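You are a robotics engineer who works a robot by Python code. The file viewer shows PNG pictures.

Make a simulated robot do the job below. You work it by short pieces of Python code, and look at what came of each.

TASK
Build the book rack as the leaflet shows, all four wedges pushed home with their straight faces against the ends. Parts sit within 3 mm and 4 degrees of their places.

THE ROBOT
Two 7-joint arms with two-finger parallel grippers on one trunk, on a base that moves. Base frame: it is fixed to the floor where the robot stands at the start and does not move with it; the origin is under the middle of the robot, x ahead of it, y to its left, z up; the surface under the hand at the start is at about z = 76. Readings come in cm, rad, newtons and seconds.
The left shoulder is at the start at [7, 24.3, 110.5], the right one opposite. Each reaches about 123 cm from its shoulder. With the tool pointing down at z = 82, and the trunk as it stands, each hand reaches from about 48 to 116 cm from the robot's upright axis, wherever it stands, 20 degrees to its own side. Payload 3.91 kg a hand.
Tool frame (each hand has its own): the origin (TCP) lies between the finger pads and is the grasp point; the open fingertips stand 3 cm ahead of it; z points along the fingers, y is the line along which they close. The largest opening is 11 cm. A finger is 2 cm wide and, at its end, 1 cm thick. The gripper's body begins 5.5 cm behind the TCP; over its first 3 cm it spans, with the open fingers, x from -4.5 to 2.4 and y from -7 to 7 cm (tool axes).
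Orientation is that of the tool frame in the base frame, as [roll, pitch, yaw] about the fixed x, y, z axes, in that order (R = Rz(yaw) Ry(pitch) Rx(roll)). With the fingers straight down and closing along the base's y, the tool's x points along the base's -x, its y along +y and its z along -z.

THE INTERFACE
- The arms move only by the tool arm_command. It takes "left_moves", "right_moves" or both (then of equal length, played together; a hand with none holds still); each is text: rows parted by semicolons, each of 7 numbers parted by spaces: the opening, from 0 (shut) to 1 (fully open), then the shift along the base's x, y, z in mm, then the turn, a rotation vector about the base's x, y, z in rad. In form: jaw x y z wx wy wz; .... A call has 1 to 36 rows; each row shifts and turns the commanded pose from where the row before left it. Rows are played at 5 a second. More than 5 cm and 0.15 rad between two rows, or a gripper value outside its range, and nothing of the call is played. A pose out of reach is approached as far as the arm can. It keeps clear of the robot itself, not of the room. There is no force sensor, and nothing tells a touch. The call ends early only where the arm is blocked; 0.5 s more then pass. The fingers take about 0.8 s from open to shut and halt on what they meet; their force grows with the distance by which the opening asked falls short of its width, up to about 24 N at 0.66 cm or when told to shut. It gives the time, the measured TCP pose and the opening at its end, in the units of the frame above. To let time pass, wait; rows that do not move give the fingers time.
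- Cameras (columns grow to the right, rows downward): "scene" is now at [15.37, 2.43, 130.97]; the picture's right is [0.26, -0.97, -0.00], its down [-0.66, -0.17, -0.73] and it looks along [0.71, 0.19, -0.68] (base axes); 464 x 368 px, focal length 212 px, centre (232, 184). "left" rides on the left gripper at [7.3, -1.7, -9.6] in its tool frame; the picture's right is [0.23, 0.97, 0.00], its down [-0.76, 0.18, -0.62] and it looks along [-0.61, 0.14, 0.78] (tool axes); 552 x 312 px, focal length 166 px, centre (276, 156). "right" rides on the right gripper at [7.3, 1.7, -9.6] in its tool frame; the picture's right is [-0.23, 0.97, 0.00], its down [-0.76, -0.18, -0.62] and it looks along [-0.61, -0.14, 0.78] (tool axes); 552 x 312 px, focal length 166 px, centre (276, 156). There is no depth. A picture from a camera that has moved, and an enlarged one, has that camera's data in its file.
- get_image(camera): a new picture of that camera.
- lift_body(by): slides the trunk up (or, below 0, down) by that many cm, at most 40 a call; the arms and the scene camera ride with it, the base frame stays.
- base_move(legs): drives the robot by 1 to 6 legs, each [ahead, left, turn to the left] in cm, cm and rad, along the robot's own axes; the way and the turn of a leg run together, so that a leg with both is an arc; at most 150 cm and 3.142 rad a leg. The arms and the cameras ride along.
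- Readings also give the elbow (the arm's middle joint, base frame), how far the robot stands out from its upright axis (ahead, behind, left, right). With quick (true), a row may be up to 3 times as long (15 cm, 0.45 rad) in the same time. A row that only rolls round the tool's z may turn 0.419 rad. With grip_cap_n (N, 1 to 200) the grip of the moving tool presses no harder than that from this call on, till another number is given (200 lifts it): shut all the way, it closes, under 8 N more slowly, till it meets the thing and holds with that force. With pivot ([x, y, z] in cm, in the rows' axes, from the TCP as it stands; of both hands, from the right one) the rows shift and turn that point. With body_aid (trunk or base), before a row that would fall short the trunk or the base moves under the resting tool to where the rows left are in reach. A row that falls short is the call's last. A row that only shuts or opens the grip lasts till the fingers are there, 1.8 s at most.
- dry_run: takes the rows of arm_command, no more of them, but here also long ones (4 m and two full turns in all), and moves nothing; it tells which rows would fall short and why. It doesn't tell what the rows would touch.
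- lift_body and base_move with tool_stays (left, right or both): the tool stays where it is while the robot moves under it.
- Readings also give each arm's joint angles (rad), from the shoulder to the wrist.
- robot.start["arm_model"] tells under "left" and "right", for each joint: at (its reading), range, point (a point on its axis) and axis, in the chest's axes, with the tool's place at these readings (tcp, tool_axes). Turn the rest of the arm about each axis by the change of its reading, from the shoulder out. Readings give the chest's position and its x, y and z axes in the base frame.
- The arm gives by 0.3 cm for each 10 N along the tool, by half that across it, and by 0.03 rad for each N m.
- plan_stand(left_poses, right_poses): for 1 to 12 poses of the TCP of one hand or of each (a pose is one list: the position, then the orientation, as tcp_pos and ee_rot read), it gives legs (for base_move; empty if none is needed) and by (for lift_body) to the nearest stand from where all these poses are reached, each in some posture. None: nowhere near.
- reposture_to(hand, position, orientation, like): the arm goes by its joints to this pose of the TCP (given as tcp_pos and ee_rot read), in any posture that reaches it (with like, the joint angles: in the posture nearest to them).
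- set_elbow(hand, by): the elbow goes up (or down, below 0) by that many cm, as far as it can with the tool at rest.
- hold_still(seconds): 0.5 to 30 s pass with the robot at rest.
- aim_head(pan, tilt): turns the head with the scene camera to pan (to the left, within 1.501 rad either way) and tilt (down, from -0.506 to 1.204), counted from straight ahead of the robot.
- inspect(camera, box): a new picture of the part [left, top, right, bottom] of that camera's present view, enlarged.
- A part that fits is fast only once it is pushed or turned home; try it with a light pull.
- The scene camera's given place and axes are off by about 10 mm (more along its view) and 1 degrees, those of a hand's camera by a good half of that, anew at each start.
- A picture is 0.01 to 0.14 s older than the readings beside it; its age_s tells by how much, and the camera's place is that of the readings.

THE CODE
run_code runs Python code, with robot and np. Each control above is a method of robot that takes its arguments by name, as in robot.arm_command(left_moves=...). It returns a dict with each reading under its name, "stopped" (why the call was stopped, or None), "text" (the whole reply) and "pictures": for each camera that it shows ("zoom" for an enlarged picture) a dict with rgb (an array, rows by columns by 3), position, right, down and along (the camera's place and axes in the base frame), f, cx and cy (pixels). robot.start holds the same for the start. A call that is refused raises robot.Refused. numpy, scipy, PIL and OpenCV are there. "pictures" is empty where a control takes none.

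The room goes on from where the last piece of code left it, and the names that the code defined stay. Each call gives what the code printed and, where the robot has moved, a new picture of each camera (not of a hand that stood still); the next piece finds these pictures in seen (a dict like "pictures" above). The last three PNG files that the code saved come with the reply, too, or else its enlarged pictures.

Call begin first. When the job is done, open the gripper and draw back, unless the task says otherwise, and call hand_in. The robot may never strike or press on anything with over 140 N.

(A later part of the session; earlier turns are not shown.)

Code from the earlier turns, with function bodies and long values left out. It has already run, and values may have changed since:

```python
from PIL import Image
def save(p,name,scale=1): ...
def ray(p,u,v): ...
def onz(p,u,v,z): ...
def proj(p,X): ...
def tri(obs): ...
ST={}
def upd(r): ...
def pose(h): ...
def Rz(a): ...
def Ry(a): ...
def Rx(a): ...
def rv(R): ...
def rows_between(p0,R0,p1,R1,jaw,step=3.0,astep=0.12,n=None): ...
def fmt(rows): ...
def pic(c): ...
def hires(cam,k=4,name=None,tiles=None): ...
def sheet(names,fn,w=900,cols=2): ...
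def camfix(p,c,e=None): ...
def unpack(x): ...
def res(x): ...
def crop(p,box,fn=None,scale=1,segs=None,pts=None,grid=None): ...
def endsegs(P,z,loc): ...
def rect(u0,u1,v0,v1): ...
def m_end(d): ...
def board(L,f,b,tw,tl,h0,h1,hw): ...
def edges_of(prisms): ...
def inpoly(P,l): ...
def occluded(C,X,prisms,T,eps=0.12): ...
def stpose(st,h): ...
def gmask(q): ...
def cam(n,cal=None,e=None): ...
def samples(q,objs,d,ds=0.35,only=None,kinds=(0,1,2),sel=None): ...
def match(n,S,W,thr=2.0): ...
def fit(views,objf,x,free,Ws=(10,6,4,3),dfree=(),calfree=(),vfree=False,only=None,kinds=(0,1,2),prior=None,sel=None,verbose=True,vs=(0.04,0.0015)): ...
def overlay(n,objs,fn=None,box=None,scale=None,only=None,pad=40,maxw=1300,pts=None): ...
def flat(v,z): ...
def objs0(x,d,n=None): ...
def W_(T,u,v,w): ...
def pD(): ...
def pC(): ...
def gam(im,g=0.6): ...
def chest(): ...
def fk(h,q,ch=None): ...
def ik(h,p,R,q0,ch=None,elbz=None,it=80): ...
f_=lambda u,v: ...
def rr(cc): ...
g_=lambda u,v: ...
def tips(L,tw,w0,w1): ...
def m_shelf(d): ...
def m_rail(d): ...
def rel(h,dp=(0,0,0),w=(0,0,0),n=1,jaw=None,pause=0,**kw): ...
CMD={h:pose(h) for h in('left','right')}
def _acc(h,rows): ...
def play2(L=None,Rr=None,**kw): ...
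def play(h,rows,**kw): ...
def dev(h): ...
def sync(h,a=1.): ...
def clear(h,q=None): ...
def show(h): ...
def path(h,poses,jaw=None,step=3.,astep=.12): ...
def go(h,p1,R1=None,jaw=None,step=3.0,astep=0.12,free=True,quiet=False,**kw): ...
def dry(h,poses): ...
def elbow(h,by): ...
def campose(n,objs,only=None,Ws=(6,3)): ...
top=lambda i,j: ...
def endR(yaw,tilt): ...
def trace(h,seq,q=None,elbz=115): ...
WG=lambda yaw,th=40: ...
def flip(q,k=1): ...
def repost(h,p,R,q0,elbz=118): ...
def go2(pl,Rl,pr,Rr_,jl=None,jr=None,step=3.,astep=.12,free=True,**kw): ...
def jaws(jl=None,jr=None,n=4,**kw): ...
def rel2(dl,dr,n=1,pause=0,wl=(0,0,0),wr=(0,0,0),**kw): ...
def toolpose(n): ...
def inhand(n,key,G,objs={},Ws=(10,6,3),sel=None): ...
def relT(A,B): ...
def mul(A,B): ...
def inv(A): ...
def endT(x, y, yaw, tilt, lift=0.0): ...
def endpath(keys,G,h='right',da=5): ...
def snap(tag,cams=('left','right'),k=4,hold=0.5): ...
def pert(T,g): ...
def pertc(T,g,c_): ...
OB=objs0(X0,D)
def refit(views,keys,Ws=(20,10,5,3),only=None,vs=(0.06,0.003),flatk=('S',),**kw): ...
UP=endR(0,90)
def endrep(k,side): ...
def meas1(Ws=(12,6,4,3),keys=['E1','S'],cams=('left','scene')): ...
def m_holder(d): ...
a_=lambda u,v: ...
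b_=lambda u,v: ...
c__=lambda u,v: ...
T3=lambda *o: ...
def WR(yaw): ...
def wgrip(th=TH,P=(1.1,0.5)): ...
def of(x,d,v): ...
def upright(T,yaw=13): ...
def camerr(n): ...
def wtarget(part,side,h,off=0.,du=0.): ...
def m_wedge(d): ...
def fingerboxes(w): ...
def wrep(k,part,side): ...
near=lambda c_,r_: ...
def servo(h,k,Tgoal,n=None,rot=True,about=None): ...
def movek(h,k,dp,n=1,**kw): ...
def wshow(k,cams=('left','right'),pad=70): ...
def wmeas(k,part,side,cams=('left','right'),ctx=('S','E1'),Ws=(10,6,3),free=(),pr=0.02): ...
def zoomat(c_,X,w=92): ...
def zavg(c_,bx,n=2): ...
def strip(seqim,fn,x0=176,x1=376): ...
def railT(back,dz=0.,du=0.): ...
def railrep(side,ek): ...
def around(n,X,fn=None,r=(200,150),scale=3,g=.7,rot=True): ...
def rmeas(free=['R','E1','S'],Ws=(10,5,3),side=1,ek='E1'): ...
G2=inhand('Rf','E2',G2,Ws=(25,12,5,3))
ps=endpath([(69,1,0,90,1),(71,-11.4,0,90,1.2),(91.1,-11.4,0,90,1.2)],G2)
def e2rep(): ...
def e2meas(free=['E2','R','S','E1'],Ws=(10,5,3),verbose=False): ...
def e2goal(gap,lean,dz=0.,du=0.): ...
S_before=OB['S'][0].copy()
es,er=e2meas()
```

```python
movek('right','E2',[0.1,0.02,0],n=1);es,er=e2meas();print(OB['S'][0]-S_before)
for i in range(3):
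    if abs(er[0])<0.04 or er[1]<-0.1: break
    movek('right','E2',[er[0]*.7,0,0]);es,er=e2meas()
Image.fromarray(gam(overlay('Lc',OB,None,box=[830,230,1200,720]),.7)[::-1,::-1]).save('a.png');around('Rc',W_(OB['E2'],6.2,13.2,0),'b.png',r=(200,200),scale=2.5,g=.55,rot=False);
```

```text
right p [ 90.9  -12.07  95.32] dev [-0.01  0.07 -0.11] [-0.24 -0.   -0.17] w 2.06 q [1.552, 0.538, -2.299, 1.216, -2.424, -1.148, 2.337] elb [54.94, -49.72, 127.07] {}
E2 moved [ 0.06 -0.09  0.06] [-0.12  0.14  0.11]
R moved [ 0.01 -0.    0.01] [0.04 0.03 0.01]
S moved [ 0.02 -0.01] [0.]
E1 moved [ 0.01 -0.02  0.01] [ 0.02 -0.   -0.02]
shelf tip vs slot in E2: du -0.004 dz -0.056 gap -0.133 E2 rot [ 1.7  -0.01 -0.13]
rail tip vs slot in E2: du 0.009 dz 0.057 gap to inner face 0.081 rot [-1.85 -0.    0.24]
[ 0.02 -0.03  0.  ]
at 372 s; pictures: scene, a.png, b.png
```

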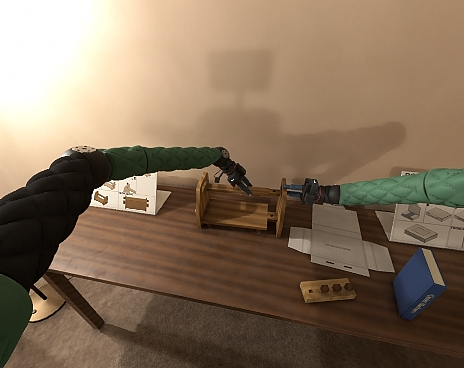

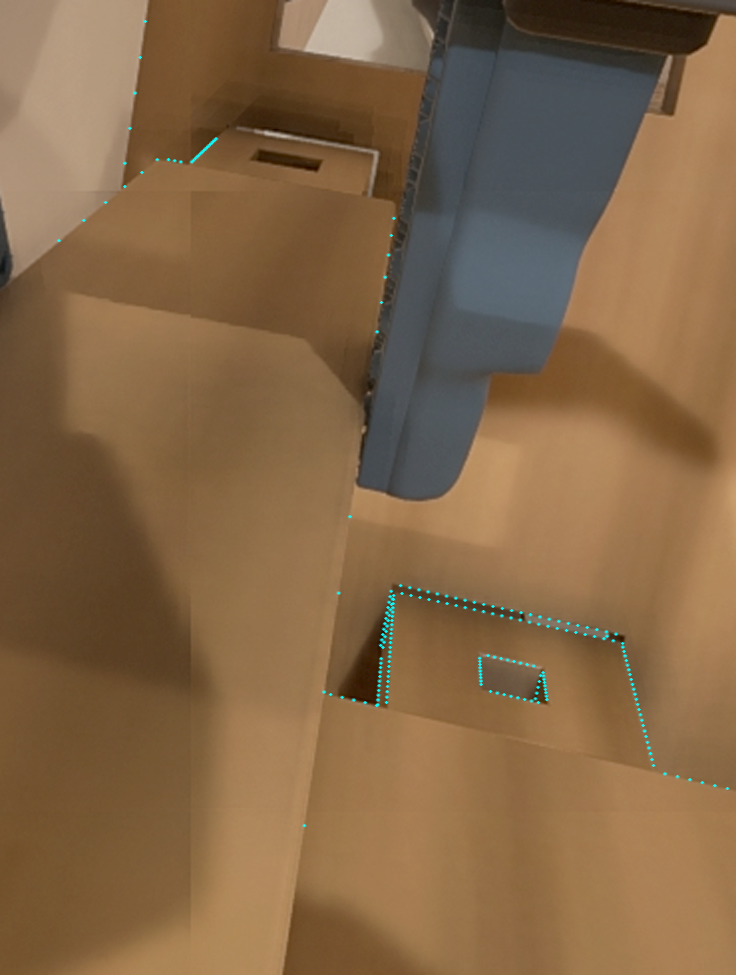

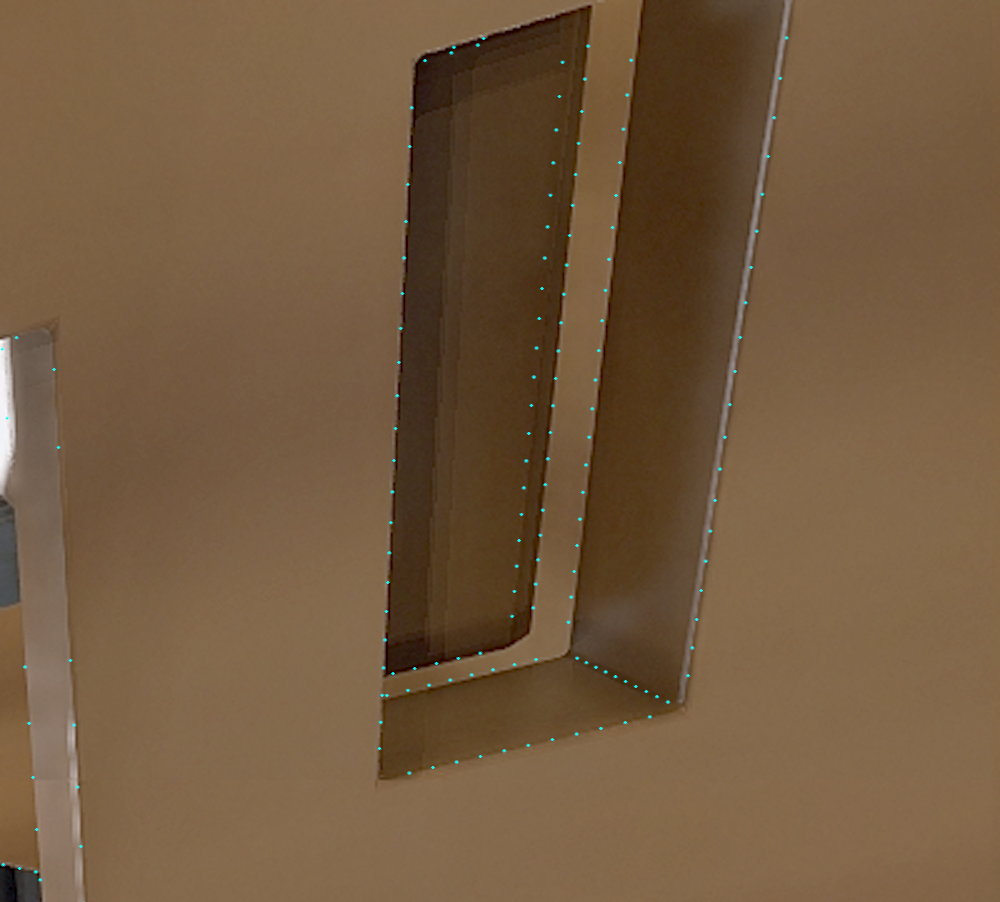

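```python
movek('right','E2',[0.0,0.3,0.02],n=2);es,er=e2meas();print(OB['S'][0]-S_before)
if er[1]<-0.1:
    movek('right','E2',[0.0,0.5,0.0],n=3);es,er=e2meas();print(OB['S'][0]-S_before)
show('left')
Image.fromarray(gam(overlay('Lc',OB,None,box=[830,230,1200,720]),.7)[::-1,::-1]).save('a.png');around('Rc',W_(OB['E2'],6.2,13.2,0),'b.png',r=(200,200),scale=2.5,g=.55,rot=False);
```

```text
right p [ 90.97 -11.76  95.33] dev [ 0.06  0.08 -0.12] [-0.24 -0.12 -0.17] w 2.06 q [1.552, 0.536, -2.297, 1.218, -2.424, -1.145, 2.335] elb [54.71, -49.27, 126.99] {}
E2 moved [-0.07 -0.04 -0.03] [-0.14 -0.11 -0.04]
R moved [ 0.01  0.02 -0.01] [-0.02  0.03  0.01]
S moved [0.   0.02] [0.01]
E1 moved [-0.03  0.    0.03] [ 0.   -0.   -0.01]
shelf tip vs slot in E2: du -0.033 dz -0.030 gap -0.379 E2 rot [ 1.56 -0.24 -0.18]
rail tip vs slot in E2: du 0.026 dz 0.054 gap to inner face -0.178 rot [-1.73  0.26  0.29]
[ 0.02 -0.01  0.  ]
right p [ 90.9  -11.23  95.34] dev [-0.01  0.11 -0.11] [-0.59 -0.05 -0.23] w 2.06 q [1.555, 0.531, -2.297, 1.223, -2.423, -1.134, 2.335] elb [55.32, -49.51, 126.84] {}
E2 moved [ 0.07 -0.06  0.03] [0.33 0.26 0.13]
R moved [ 0.01  0.02 -0.04] [-0.11  0.12 -0.01]
S moved [-0.01 -0.02] [0.02]
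E1 moved [ 0.05 -0.02 -0.04] [ 0.01 -0.01 -0.02]
shelf tip vs slot in E2: du 0.018 dz -0.048 gap -0.817 E2 rot [ 1.54  0.08 -0.13]
rail tip vs slot in E2: du 0.031 dz 0.068 gap to inner face -0.585 rot [-1.82  0.06  0.21]
[ 0.01 -0.03  0.  ]
left p [96.31  6.95 91.65] dev [-0.    0.04 -0.09] [ 0.19  0.07 -0.17] w 4.34 q [1.442, 0.489, -1.806, 1.162, 2.271, -0.892, -1.241] elb [55.97, 46.34, 123.07] {'wall': 7.5}
at 374 s; pictures: scene, right, a.png, b.png
```

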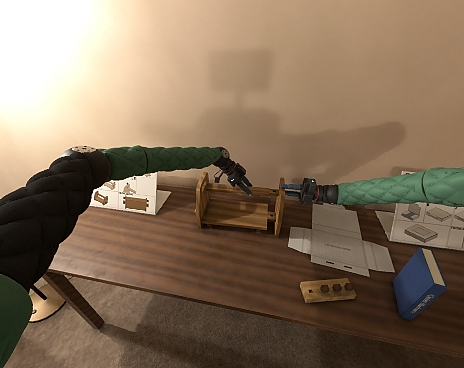

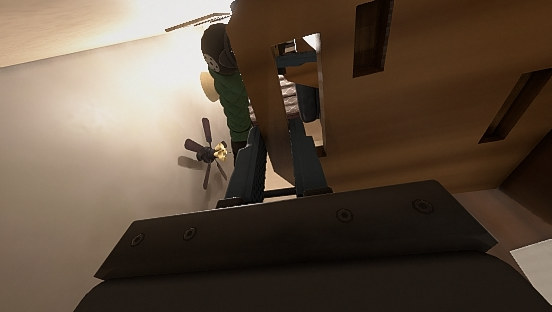

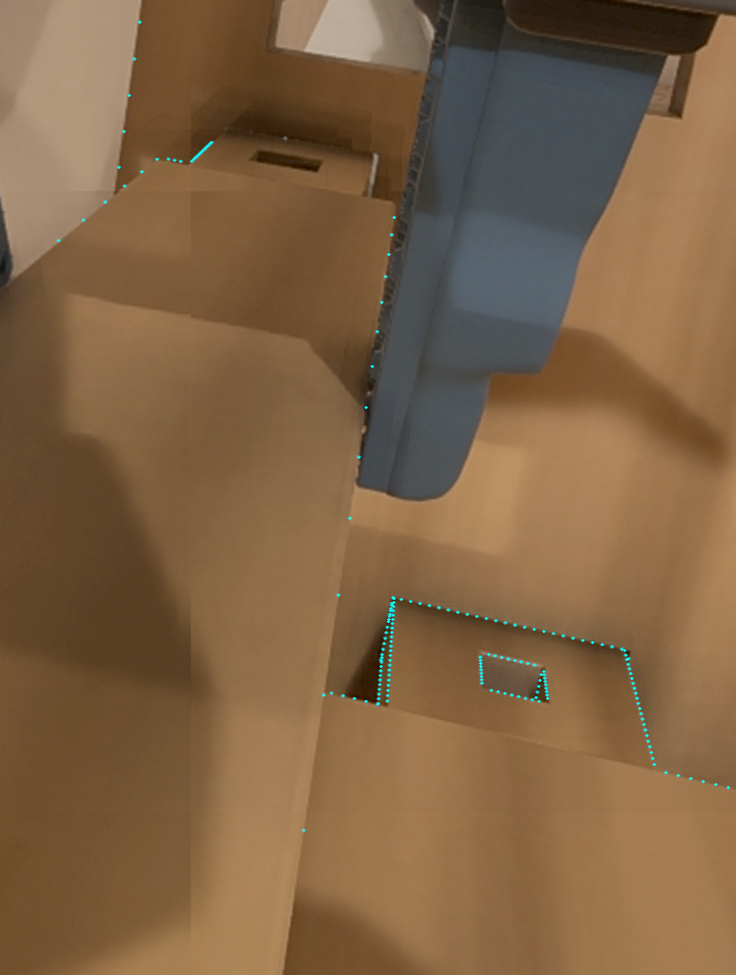

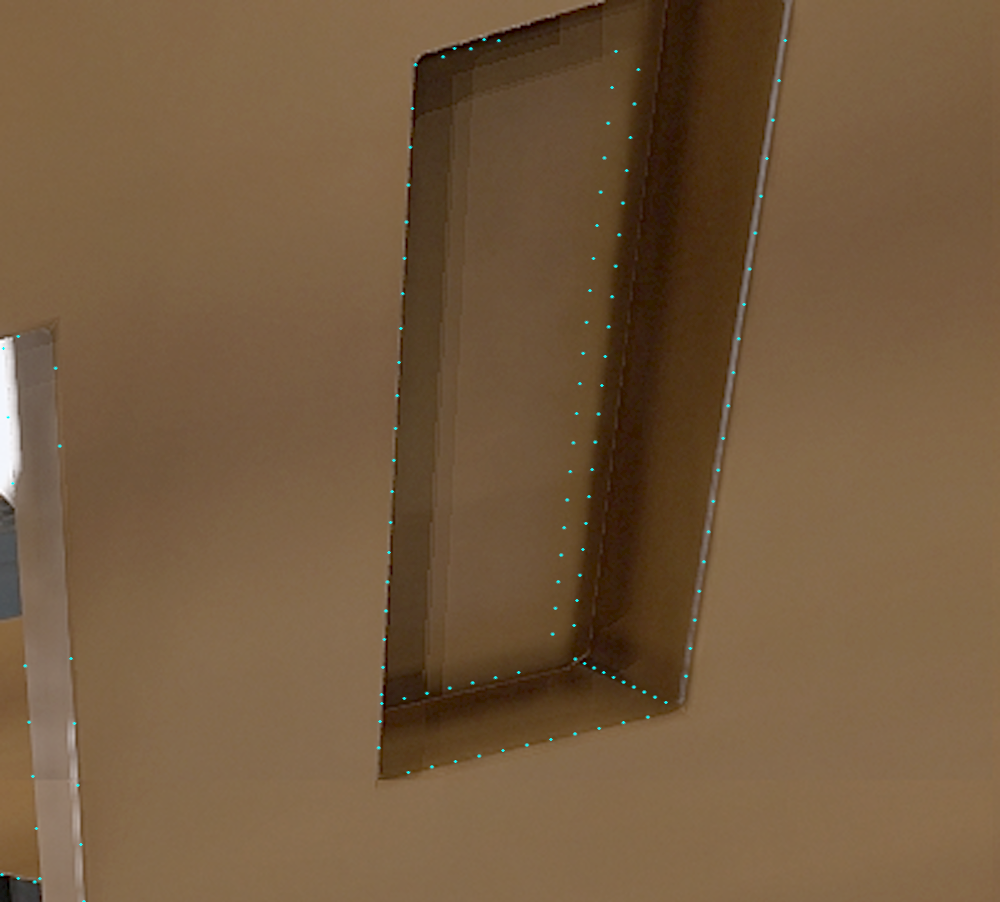

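```python
servo('right','E2',e2goal(-2.4,.2,.03));es,er=e2meas(Ws=(14,7,4,3));print(OB['S'][0]-S_before)
servo('right','E2',e2goal(-4.4,.1,.02));es,er=e2meas(Ws=(14,7,4,3));print(OB['S'][0]-S_before)
show('left')
overlay('Sc',OB,'c.png',only=['S','E1','E2','R']);
```

```text
right p [91.04 -9.36 95.39] dev [ 0.1   0.03 -0.12] [-0.22  0.07  0.15] w 2.06 q [1.56, 0.508, -2.299, 1.225, -2.423, -1.11, 2.337] elb [55.45, -48.09, 127.35] {}
E2 moved [-0.12  0.22  0.05] [-0.09 -0.24  0.11]
R moved [-0.05 -0.03  0.06] [ 0.11 -0.2  -0.03]
S moved [-0.  0.] [-0.05]
E1 moved [-0.02  0.02  0.02] [-0.01 -0.01 -0.01]
shelf tip vs slot in E2: du -0.009 dz -0.068 gap -2.600 E2 rot [ 0.41 -0.11  0.48]
rail tip vs slot in E2: du 0.001 dz 0.048 gap to inner face -2.650 rot [-0.58  0.04 -0.38]
[ 0.01 -0.03  0.  ]
right p [90.98 -7.28 95.54] dev [-0.    0.23  0.06] [-0.14 -0.1   0.24] w 2.06 q [1.559, 0.49, -2.29, 1.234, -2.409, -1.079, 2.328] elb [55.98, -47.49, 127.19] {}
E2 moved [ 0.09 -0.14 -0.1 ] [ 0.1  -0.36 -0.03]
R moved [ 0.03 -0.06 -0.04] [ 0.09 -1.47 -0.01]
S moved [-0.  0.] [-0.02]
E1 moved [ 0.02  0.01 -0.02] [-0.01 -0.01 -0.  ]
shelf tip vs slot in E2: du -0.057 dz -0.121 gap -4.456 E2 rot [ 0.11 -0.41 -0.04]
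rail tip vs slot in E2: du 0.041 dz -0.116 gap to inner face -4.558 rot [-0.17 -1.12  0.15]
[ 0.01 -0.03  0.  ]
left p [96.31  6.99 91.64] dev [-0.    0.08 -0.1 ] [ 0.07  0.07 -0.06] w 4.34 q [1.442, 0.489, -1.806, 1.164, 2.271, -0.892, -1.241] elb [55.72, 46.55, 123.25] {'wall': 7.5}
at 377 s; pictures: scene, right, c.png
```

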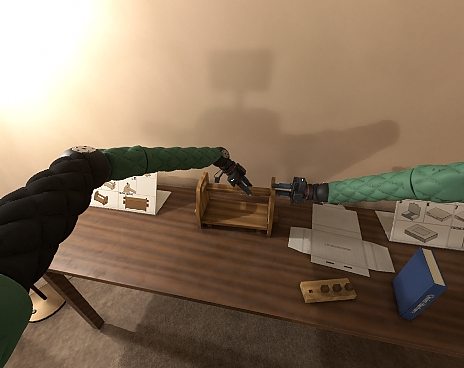

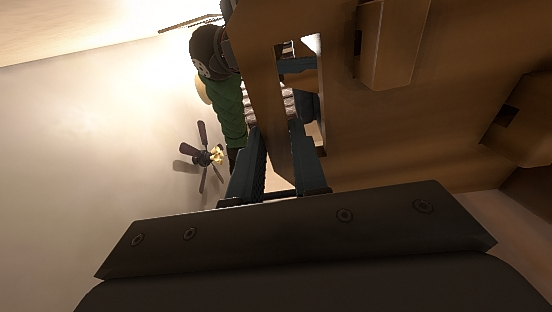

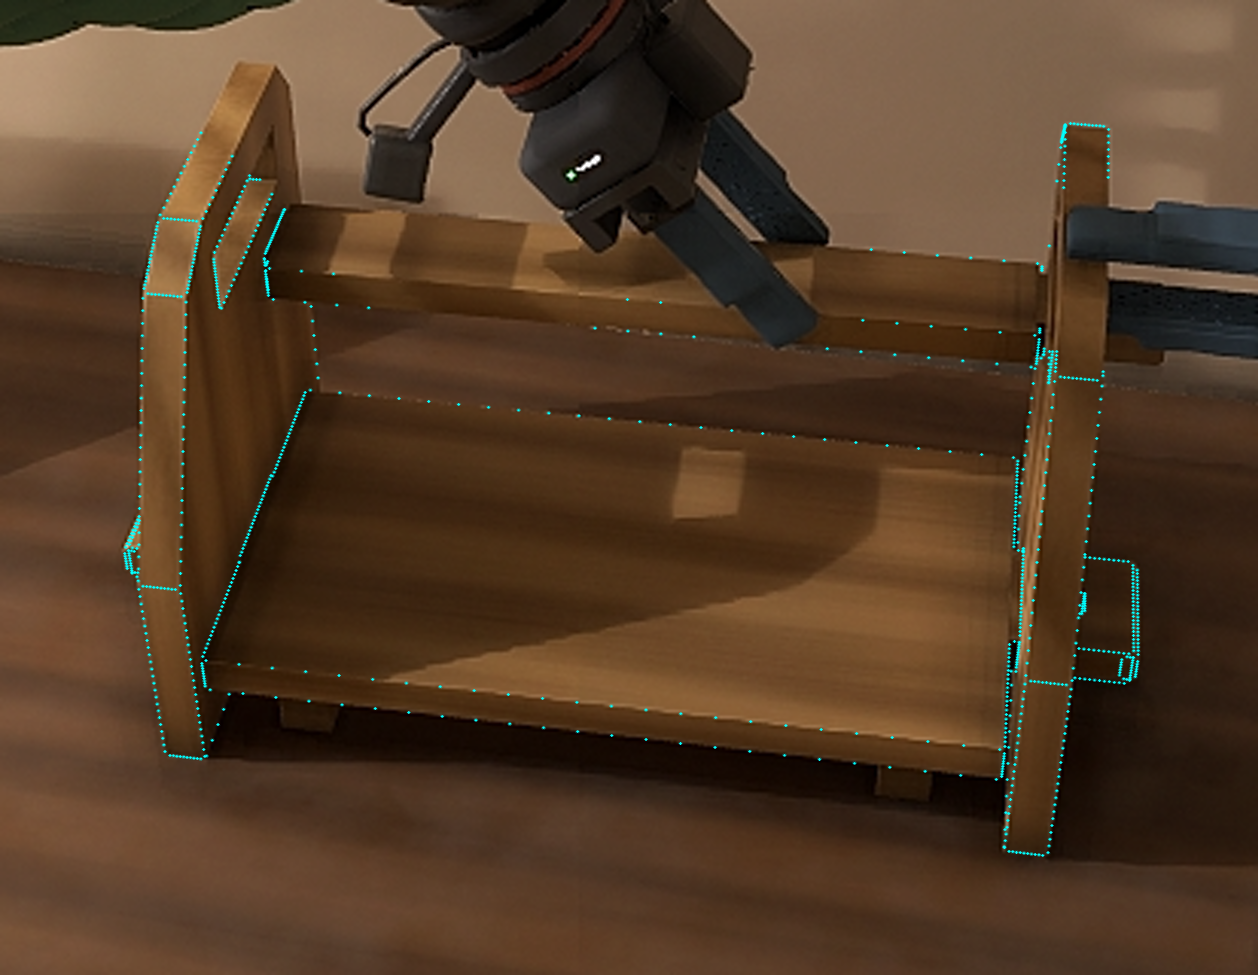

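```python
jaws(6.6/11,None,4)
OB['R']=railT(0)
movek('right','E2',[0.0,0.45,-.08],n=3);es,er=e2meas();print(OB['S'][0]-S_before)
if es[1]>-4.74:
    movek('right','E2',[0.0,0.15,0],n=1);es,er=e2meas();print(OB['S'][0]-S_before)
rel('right',[0,-.05,-.03],pause=1);jaws(None,3.2/11,4)
rel('right',[0,-3,0],n=4);rel('right',[-2,-3,8],n=5);show('right')
rel('left',-CMD['left'][1][:,2]*4+[0,-2,0],n=3);rel('left',[0,-2,9],n=4);show('left')
es,er=e2meas(Ws=(14,7,4,3));endrep('E1',1);railrep(1,'E1')
overlay('Sc',OB,'c.png',only=['S','E1','E2','R']);
```

```text
left p [96.35  6.94 91.64] dev [ 0.04  0.03 -0.1 ] [ 0.13  0.15 -0.02] w 6.65 q [1.442, 0.487, -1.805, 1.161, 2.272, -0.894, -1.243] elb [56.07, 46.48, 123.0] {'wall': 7.4}
right p [90.89 -6.98 95.37] dev [-0.09  0.08 -0.03] [-0.14 -0.1   0.12] w 2.06 q [1.557, 0.487, -2.288, 1.232, -2.407, -1.075, 2.328] elb [55.87, -46.89, 127.07] {}
E2 moved [0.09 0.01 0.07] [0.09 0.3  0.16]
R moved [ 0.    0.12 -0.02] [0.11 0.01 0.15]
S moved [ 0.   -0.02] [0.04]
E1 moved [-0.    0.09  0.04] [-0.22 -0.05  0.04]
shelf tip vs slot in E2: du -0.013 dz -0.026 gap -4.804 E2 rot [ 0.08 -0.11 -0.04]
rail tip vs slot in E2: du 0.038 dz -0.073 gap to inner face -4.651 rot [0.03 0.12 0.16]
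[ 0.01 -0.05  0.  ]
right p [90.91 -7.01 95.36] dev [-0.07  0.1  -0.01] [0.09 0.12 0.06] w 3.18 q [1.553, 0.487, -2.286, 1.23, -2.403, -1.077, 2.328] elb [56.1, -47.1, 127.17] {}
right p [ 89.04 -12.96 103.37] dev [ 0.06  0.15 -0.  ] [0.09 0.12 0.06] w 3.18 q [1.693, 0.614, -2.323, 1.382, -2.431, -1.07, 2.374] elb [52.55, -53.31, 133.41] {}
left p [ 96.16   5.68 103.78] dev [-0.17  0.2  -0.03] [0.13 0.02 0.09] w 6.65 q [1.573, 0.511, -1.791, 1.244, 2.271, -0.956, -1.119] elb [56.23, 47.6, 129.44] {'wall': 7.6}
E2 moved [-0.04  0.   -0.02] [0.17 0.07 0.02]
R moved [-0.04 -0.03 -0.01] [-0.06 -0.24 -0.02]
S moved [-0.04  0.04] [0.01]
E1 moved [-0.02 -0.   -0.04] [-0.02  0.01 -0.03]
shelf tip vs slot in E2: du -0.003 dz 0.009 gap -4.783 E2 rot [ 0.26 -0.04 -0.04]
rail tip vs slot in E2: du 0.031 dz -0.016 gap to inner face -4.677 rot [-0.2  -0.19  0.12]
E1 slot centre at inner face: du -0.015  gap to shoulder 0.043 dz 0.049 rot [-0.22  0.02  0.16]
rail tip vs slot in E1: du -0.007 dz -0.032 gap to inner face -4.763 rot [ 0.27 -0.25 -0.07]
at 389 s; pictures: scene, right, left, c.png
```

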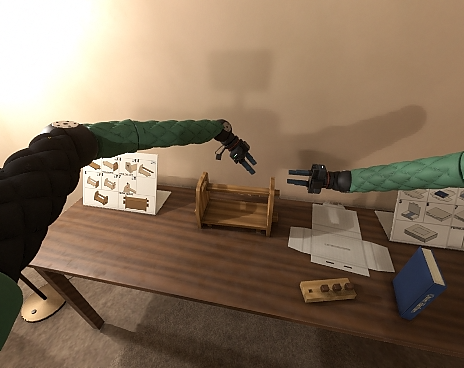

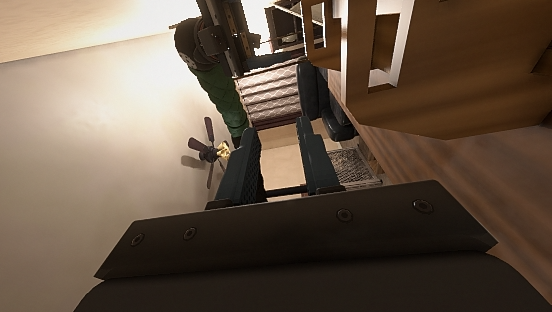

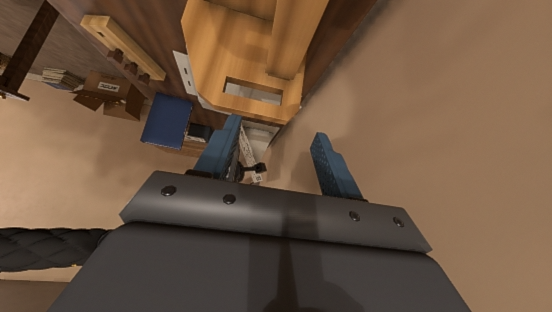

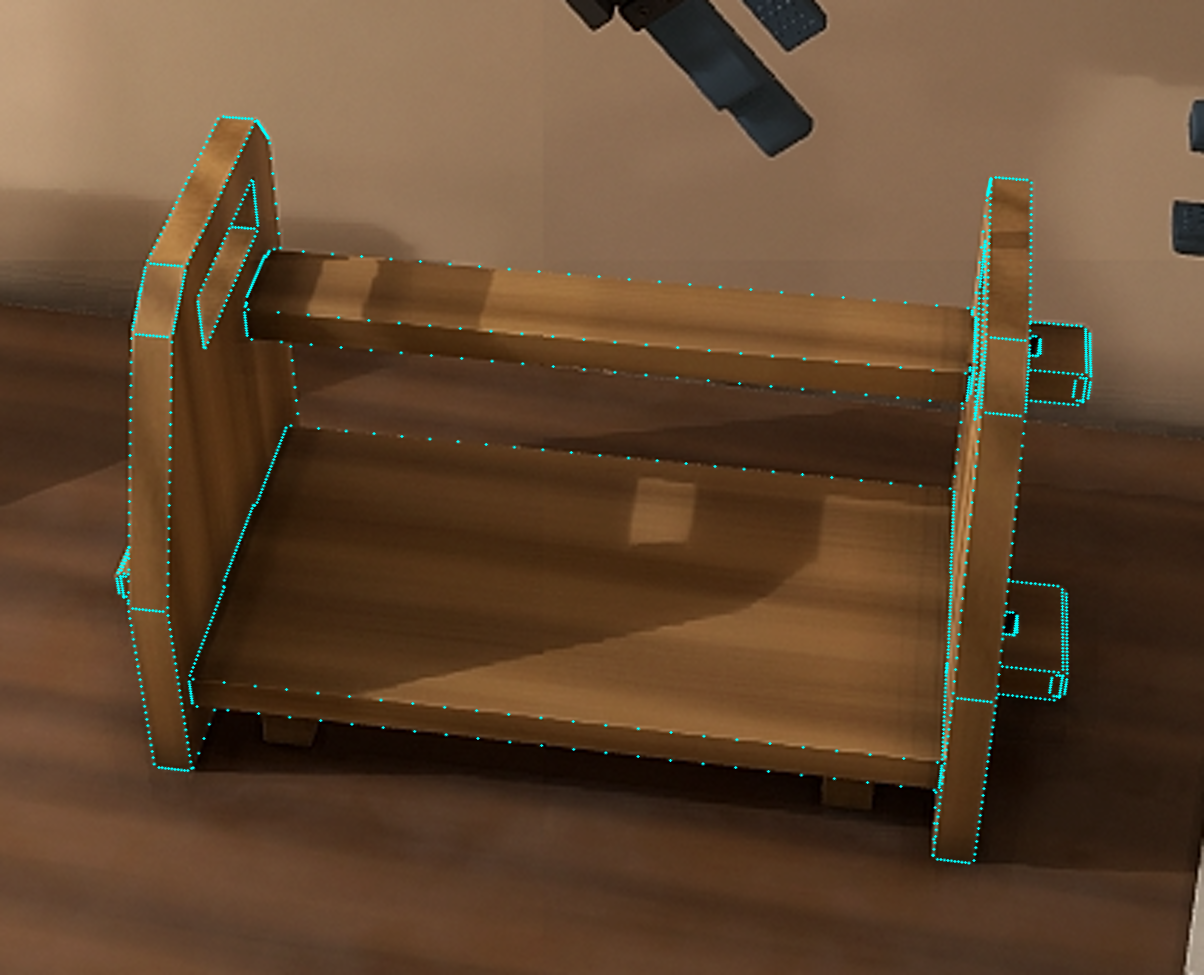

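```python
go('left',[92,10,110],WG(-90,30));go('left',[72,24,110],WG(-45,25),jaw=1)
go('right',[72,-14,112])
repost('right',[64,-22,108],WG(13,40),[1.3,1.0,-1.6,2.2,0.5,-1.2,1.4],elbz=124)
def wgrip(th=48,P=(1.02,1.0)):
    s_,c_=np.sin(np.radians(th)),np.cos(np.radians(th));z=np.array([-s_,-c_,0]);x=np.array([c_,-s_,0])
    return (np.array([P[0],P[1],0])-2.9*z,np.c_[x,np.cross(z,x),z])
pg,Rg=mul(upright(OB['W2']),wgrip())
GWs=inv(wgrip(45.8))
seq=[(pg+[-2,0,8],Rg),(pg-Rg[:,2]*3,Rg),(pg,Rg),(pg+[0,0,8],Rg),([72,-20,95],WG(55,46)),mul(wtarget('S',-1,5,2),inv(GWs)),mul(wtarget('S',-1,0),inv(GWs)),mul(wtarget('R',-1,5,2),inv(GWs)),mul(wtarget('R',-1,0),inv(GWs))]
trace('right',seq,elbz=120);dry('right',seq)
```

```text
left p [ 91.92   9.97 109.64] dev [-0.08 -0.03 -0.36] [-0.2  -0.28  0.  ] w 6.65 q [1.749, 0.593, -1.915, 1.422, 2.183, -1.0, -0.96] elb [53.34, 51.92, 137.33] {}
left p [ 71.9   24.26 109.81] dev [-0.1   0.26 -0.19] [-0.28 -0.09 -0.3 ] w 11.0 q [2.019, 1.007, -2.166, 2.1, 1.541, -0.843, 0.281] elb [36.21, 68.44, 141.78] {}
right p [ 71.82 -13.86 111.99] dev [-0.18  0.14 -0.01] [ 0.03  0.07 -0.11] w 3.18 q [1.897, 0.881, -2.361, 1.904, -2.457, -0.829, 2.3] elb [42.58, -64.38, 139.24] {}
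ik [ 1.32  1.12 -1.48  2.38  0.77 -1.22  1.15] 5.149685735519053e-08
None
right p [ 63.9  -22.03 107.93] dev [-0.1  -0.03 -0.07] [-0.   -0.11  0.13] w 3.18 q [1.365, 1.126, -1.525, 2.402, 0.764, -1.22, 1.175] elb [33.04, -71.4, 124.99] {}
[ 53.31 -23.89  90.59] [ 1.17  1.18 -1.89  2.45  0.02 -1.08  1.53] 0.0 [ 28.49 -72.92 120.  ] {}
[ 53.14 -24.39  84.6 ] [ 1.24  1.12 -2.1   2.36 -0.12 -1.05  1.68] 0.0 [ 31.52 -71.46 120.  ] {}
[ 55.31 -23.89  82.59] [ 1.27  1.06 -2.14  2.3  -0.12 -1.03  1.73] 0.0 [ 34.22 -69.96 120.  ] {}
[ 55.31 -23.89  90.59] [ 1.17  1.17 -1.87  2.42  0.06 -1.06  1.52] 0.0 [ 29.21 -72.59 120.  ] {}
[ 72 -20  95] [ 1.21  1.06 -1.58  2.02  1.23 -0.55  0.05] 0.0 [ 34.54 -69.76 120.  ] {}
[ 89.92 -10.51  88.41] [ 1.36  0.6  -1.79  1.29  2.33 -0.8  -1.32] 0.0 [ 52.41 -51.95 120.  ] {}
[89.95 -8.51 83.41] [ 1.38  0.53 -1.93  1.22  2.5  -0.72 -1.45] 0.0 [ 54.29 -48.6  120.  ] {}
[ 96.12 -10.54  97.99] [ 1.35  0.56 -1.56  1.16  2.19 -1.01 -1.23] 0.0 [ 53.73 -49.64 120.  ] {}
[96.16 -8.54 92.99] [ 1.36  0.51 -1.69  1.11  2.31 -0.92 -1.31] 0.0 [ 54.93 -47.3  120.  ] {}
every row is in reach
at 401 s; pictures: scene, right, left
```

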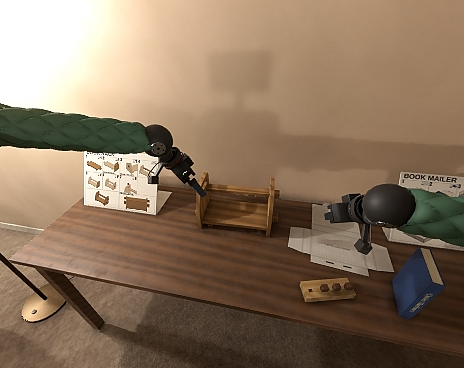

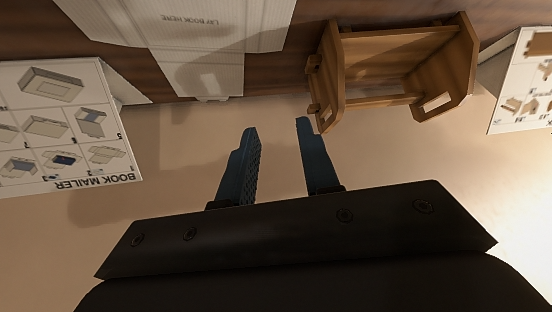

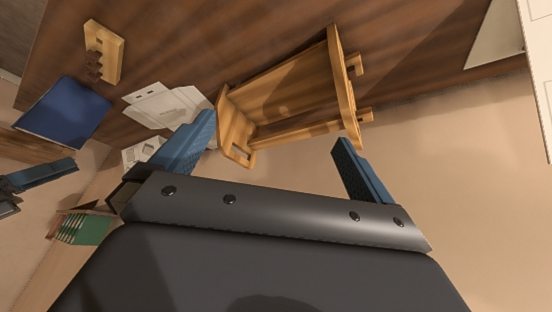

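```python
def wapproach(h,k,others,th=48):
    c_=h[0].upper()
    pg,Rg=mul(upright(OB[k]),wgrip(th))
    go(h,pg+[0,0,8],Rg,jaw=3.3/11);go(h,pg-Rg[:,2]*3,Rg,step=1.5)
    snap('w',(h,),k=4)
    ob={kk:OB[kk] for kk in['H',k]+others}
    campose(c_+'w',ob,Ws=(10,6,3));dp,dw=camerr(c_+'w');print('cam err',dp,dw)
    around(c_+'w',W_(OB[k],.9,.5,0),'a.png',r=(300,200),scale=2);return pg,Rg,dp
OB['W1']=wtarget('S',1,0.03)
pg,Rg,dp=wapproach('right','W2',['W3','W4'])
```

```text
right p [ 55.36 -23.99  90.61] dev [ 0.05 -0.1   0.02] [-0.07  0.03 -0.08] w 3.3 q [0.986, 1.194, -1.658, 2.44, 0.077, -1.077, 1.424] elb [26.48, -73.36, 117.28] {}
right p [ 53.12 -24.37  84.76] dev [-0.02  0.02  0.16] [-0.07  0.03 -0.03] w 3.3 q [0.883, 1.176, -1.696, 2.382, -0.084, -1.04, 1.496] elb [25.24, -72.8, 114.66] {}
cam err [0.08 0.05 0.09] [ 0.08  0.12 -0.02]
at 406 s; pictures: scene, right, a.png
```

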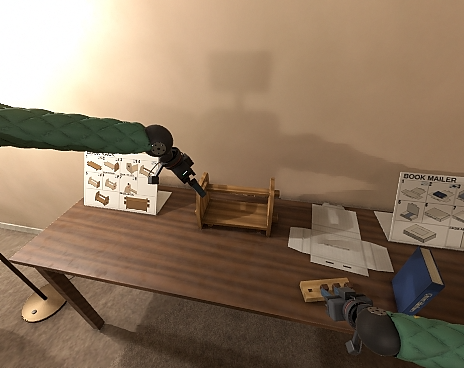

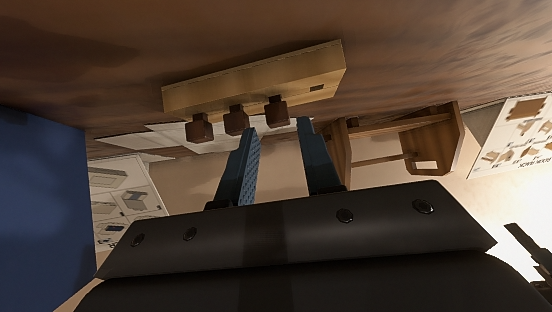

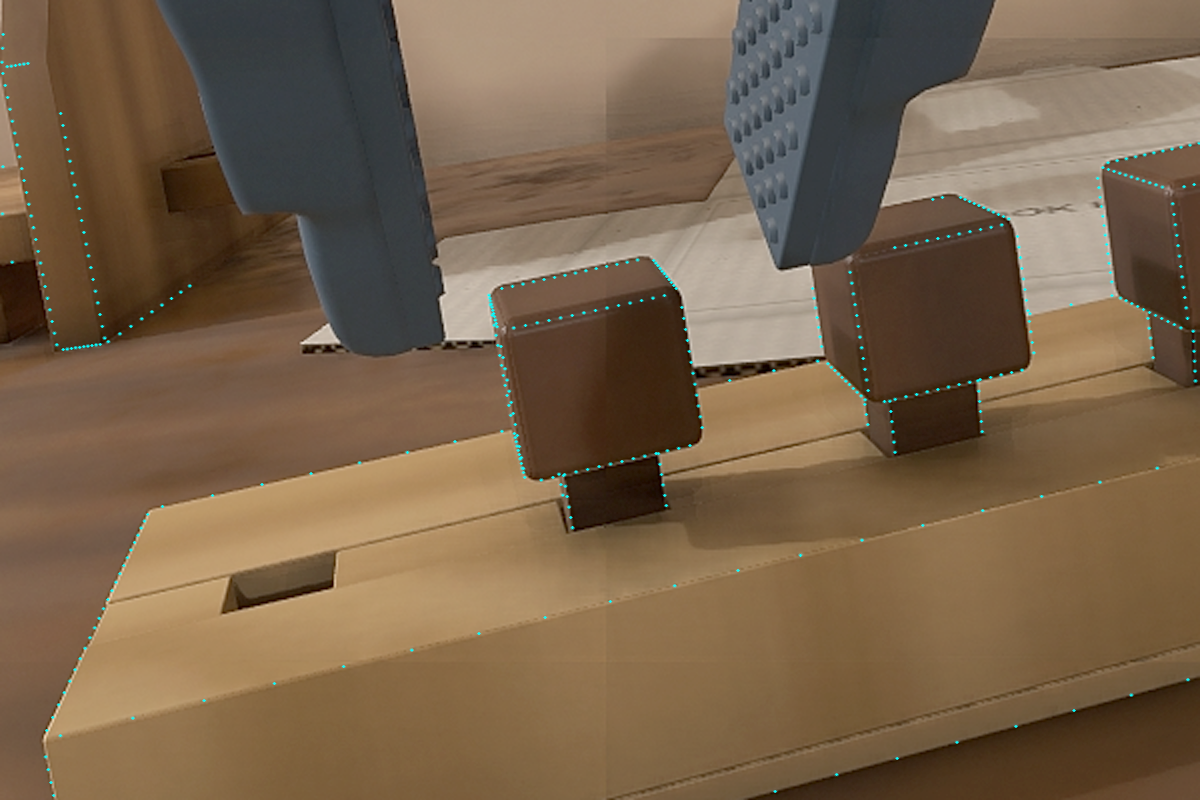

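```python
def wpick(h,k,pg,Rg,dp):
    go(h,pg-dp*.6,Rg,step=.8);jaws(*((0,None) if h=='left' else (None,0)),6,grip_cap_n=200)
    assert 1.9<ST[h+'_grip_width']<2.3
    G=relT(pose(h),OB[k])
    rel(h,[0,0,1.5],n=4);rel(h,[0,0,3],n=4);rel(h,[2,0,4],n=3);show(h);return G
GW2=wpick('right','W2',pg,Rg,dp);elbow('right',13)
seq=[([72,-20,96],WG(55,46)),mul(wtarget('S',-1,7,4),inv(GW2))]
play('right',path('right',seq[:1]));show('right')
play('right',path('right',seq[1:]));show('right');sync('right',.3)
go('right',*mul(wtarget('S',-1,4.4,1.0),inv(GW2)),step=1.5)
seq=[([66,5,100],WG(-10,35)),([74.5,-8,84.5],WG(-8,38))]
trace('left',seq,elbz=120);dry('left',seq)
```

```text
right p [ 55.3  -23.68  82.61] dev [0.04 0.23 0.07] [-0.02  0.04 -0.03] w 3.3 q [0.897, 1.133, -1.71, 2.32, -0.082, -1.021, 1.508] elb [27.23, -71.78, 113.32] {}
right p [ 55.3  -23.7   82.61] dev [0.02 0.14 0.05] [ 0.04  0.1  -0.05] w 2.07 q [0.897, 1.133, -1.71, 2.32, -0.082, -1.019, 1.508] elb [27.23, -71.78, 113.32] {}
right p [ 57.27 -23.9   91.04] dev [-0.01 -0.06 -0.02] [ 0.04  0.1  -0.05] w 2.07 q [1.005, 1.178, -1.648, 2.405, 0.11, -1.058, 1.408] elb [27.27, -72.81, 117.17] {}
right p [ 57.26 -23.91  91.02] dev [-0.02 -0.07 -0.04] [ 0.04  0.1  -0.05] w 2.07 q [1.651, 1.031, -2.393, 2.403, 0.007, -1.037, 1.806] elb [37.18, -69.35, 130.29] {}
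right p [ 72.12 -19.77  95.95] dev [ 0.12  0.23 -0.05] [ 0.11  0.14 -0.12] w 2.07 q [1.932, 0.881, -2.478, 2.054, 0.744, -0.15, 0.833] elb [42.03, -64.22, 140.55] {}
right p [ 90.01 -12.36  90.26] dev [ 0.28  0.14 -0.15] [-0.32  0.24 -0.13] w 2.07 q [0.995, 0.616, -1.108, 1.347, 1.799, -1.121, -1.103] elb [46.61, -52.79, 106.81] {'book': 2.4}
right p [89.9  -9.45 87.66] dev [ 0.13  0.05 -0.15] [ 0.25 -0.09 -0.17] w 2.07 q [0.976, 0.574, -1.127, 1.325, 1.782, -1.079, -1.112] elb [46.75, -50.81, 105.15] {'book': 0.8}
[ 66   5 100] [ 1.34  0.7  -1.64  2.21  0.69 -1.39  1.43] 0.0 [ 49.7   56.44 120.  ] {}
[74.5 -8.  84.5] [ 1.4   0.34 -1.98  1.79  0.57 -1.16  1.71] 0.0 [ 58.34  39.06 120.  ] {}
every row is in reach
at 424 s; pictures: scene, right
```

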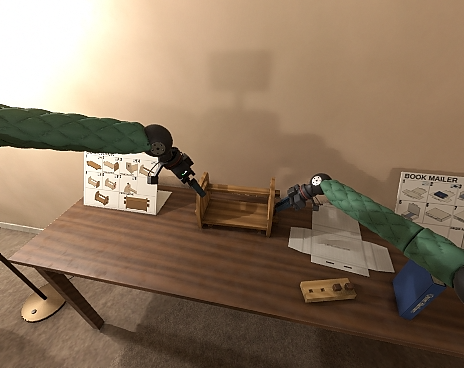

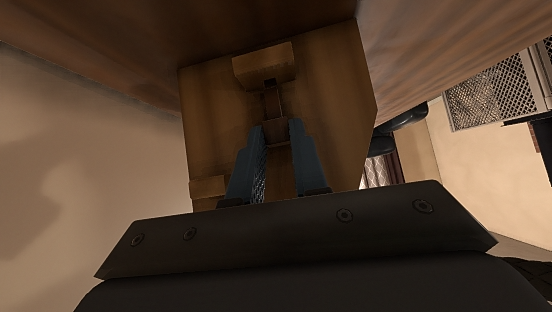

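```python
elbow('right',16)
upd(robot.hold_still(seconds=0.5));hires('scene',4,'Sx',tiles=lambda i,j:i>1 and j>0)
q3=cam('S3');b0=[onz(q3,*g_(*a),76.2) for a in[(699,577),(759,672),(793,670)]]+[np.array([54.55,-47.26,96.19])]
Image.fromarray(gam(crop(cam('Sx'),[1450,900,1856,1350],None,2.5,pts=b0),.7)).save('a.png')
```

```text
right p [89.88 -9.5  87.7 ] dev [ 0.07 -0.02 -0.07] [ 0.17 -0.06 -0.12] w 2.07 q [1.414, 0.599, -1.887, 1.323, 2.435, -0.733, -1.372] elb [52.92, -52.03, 122.44] {}
at 427 s; pictures: scene, a.png
```

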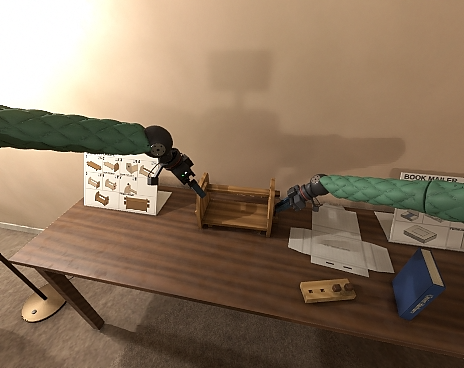

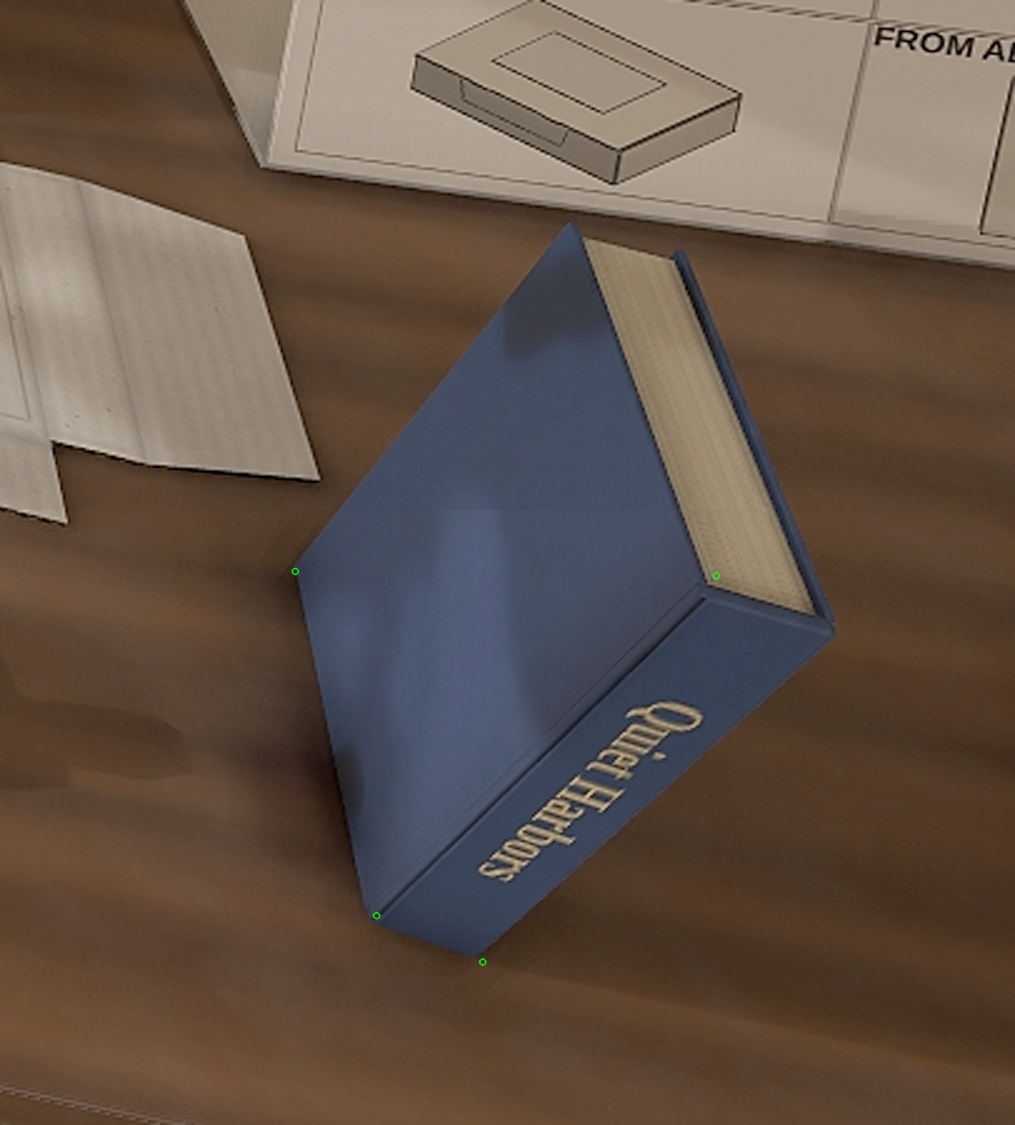

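```python
play('left',path('left',seq[:1]));show('left');play('left',path('left',seq[1:],step=2));show('left');sync('left',.3)
OB['W2']=mul(pose('right'),GW2)
vs_=snap('b',('left','right'),k=6)
CT=('S','E2','R')
refit(vs_,['S','E2'],Ws=(14,7,3),only=list(CT),prior=lambda x,d:np.r_[x['E2'][:3]/.1,x['E2'][3:]/.005,x['S']/[.1,.1,.005]])
refit(vs_,['W2'],Ws=(20,12,6,3),only=list(CT)+['W2'],prior=lambda x,d:x['W2'][3:]/0.02);T=wrep('W2','S',-1);wshow('W2')
```

```text
left p [ 66.01   5.11 100.16] dev [0.01 0.11 0.16] [-0.01  0.11  0.03] w 11.0 q [1.712, 0.628, -2.04, 2.241, 0.749, -1.197, 1.693] elb [52.58, 53.38, 134.96] {}
left p [74.5  -7.69 84.61] dev [-0.    0.31  0.11] [ 0.04  0.41 -0.13] w 11.0 q [1.478, 0.321, -2.053, 1.827, 0.592, -1.134, 1.78] elb [58.9, 38.3, 123.48] {}
{'Lb/E2': (99, 0.37), 'Lb/S': (150, 0.52), 'Lb/R': (26, 1.02), 'Rb/E2': (93, 0.27), 'Rb/S': (74, 0.52), 'Rb/R': (23, 0.74)}
S moved [-0.06 -0.03] [0.09]
E2 moved [-0.03 -0.03  0.01] [0.   0.06 0.25]
{'Lb/E2': (99, 0.31), 'Lb/S': (150, 0.42), 'Lb/R': (26, 1.24), 'Lb/W2': (39, 0.21), 'Rb/E2': (94, 0.26), 'Rb/S': (74, 0.56), 'Rb/R': (23, 0.8), 'Rb/W2': (47, 0.53)}
W2 moved [-0.04 -0.2  -0.11] [ 0.67 -0.09  0.14]
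W2 tip: off 1.196 height 1.110 lateral 0.081 | head: off 1.258 height 4.353 lateral 0.088 rot(u,v,w) [ 0.12 -0.03 -1.1 ]
at 433 s; pictures: scene, left, w.png
```

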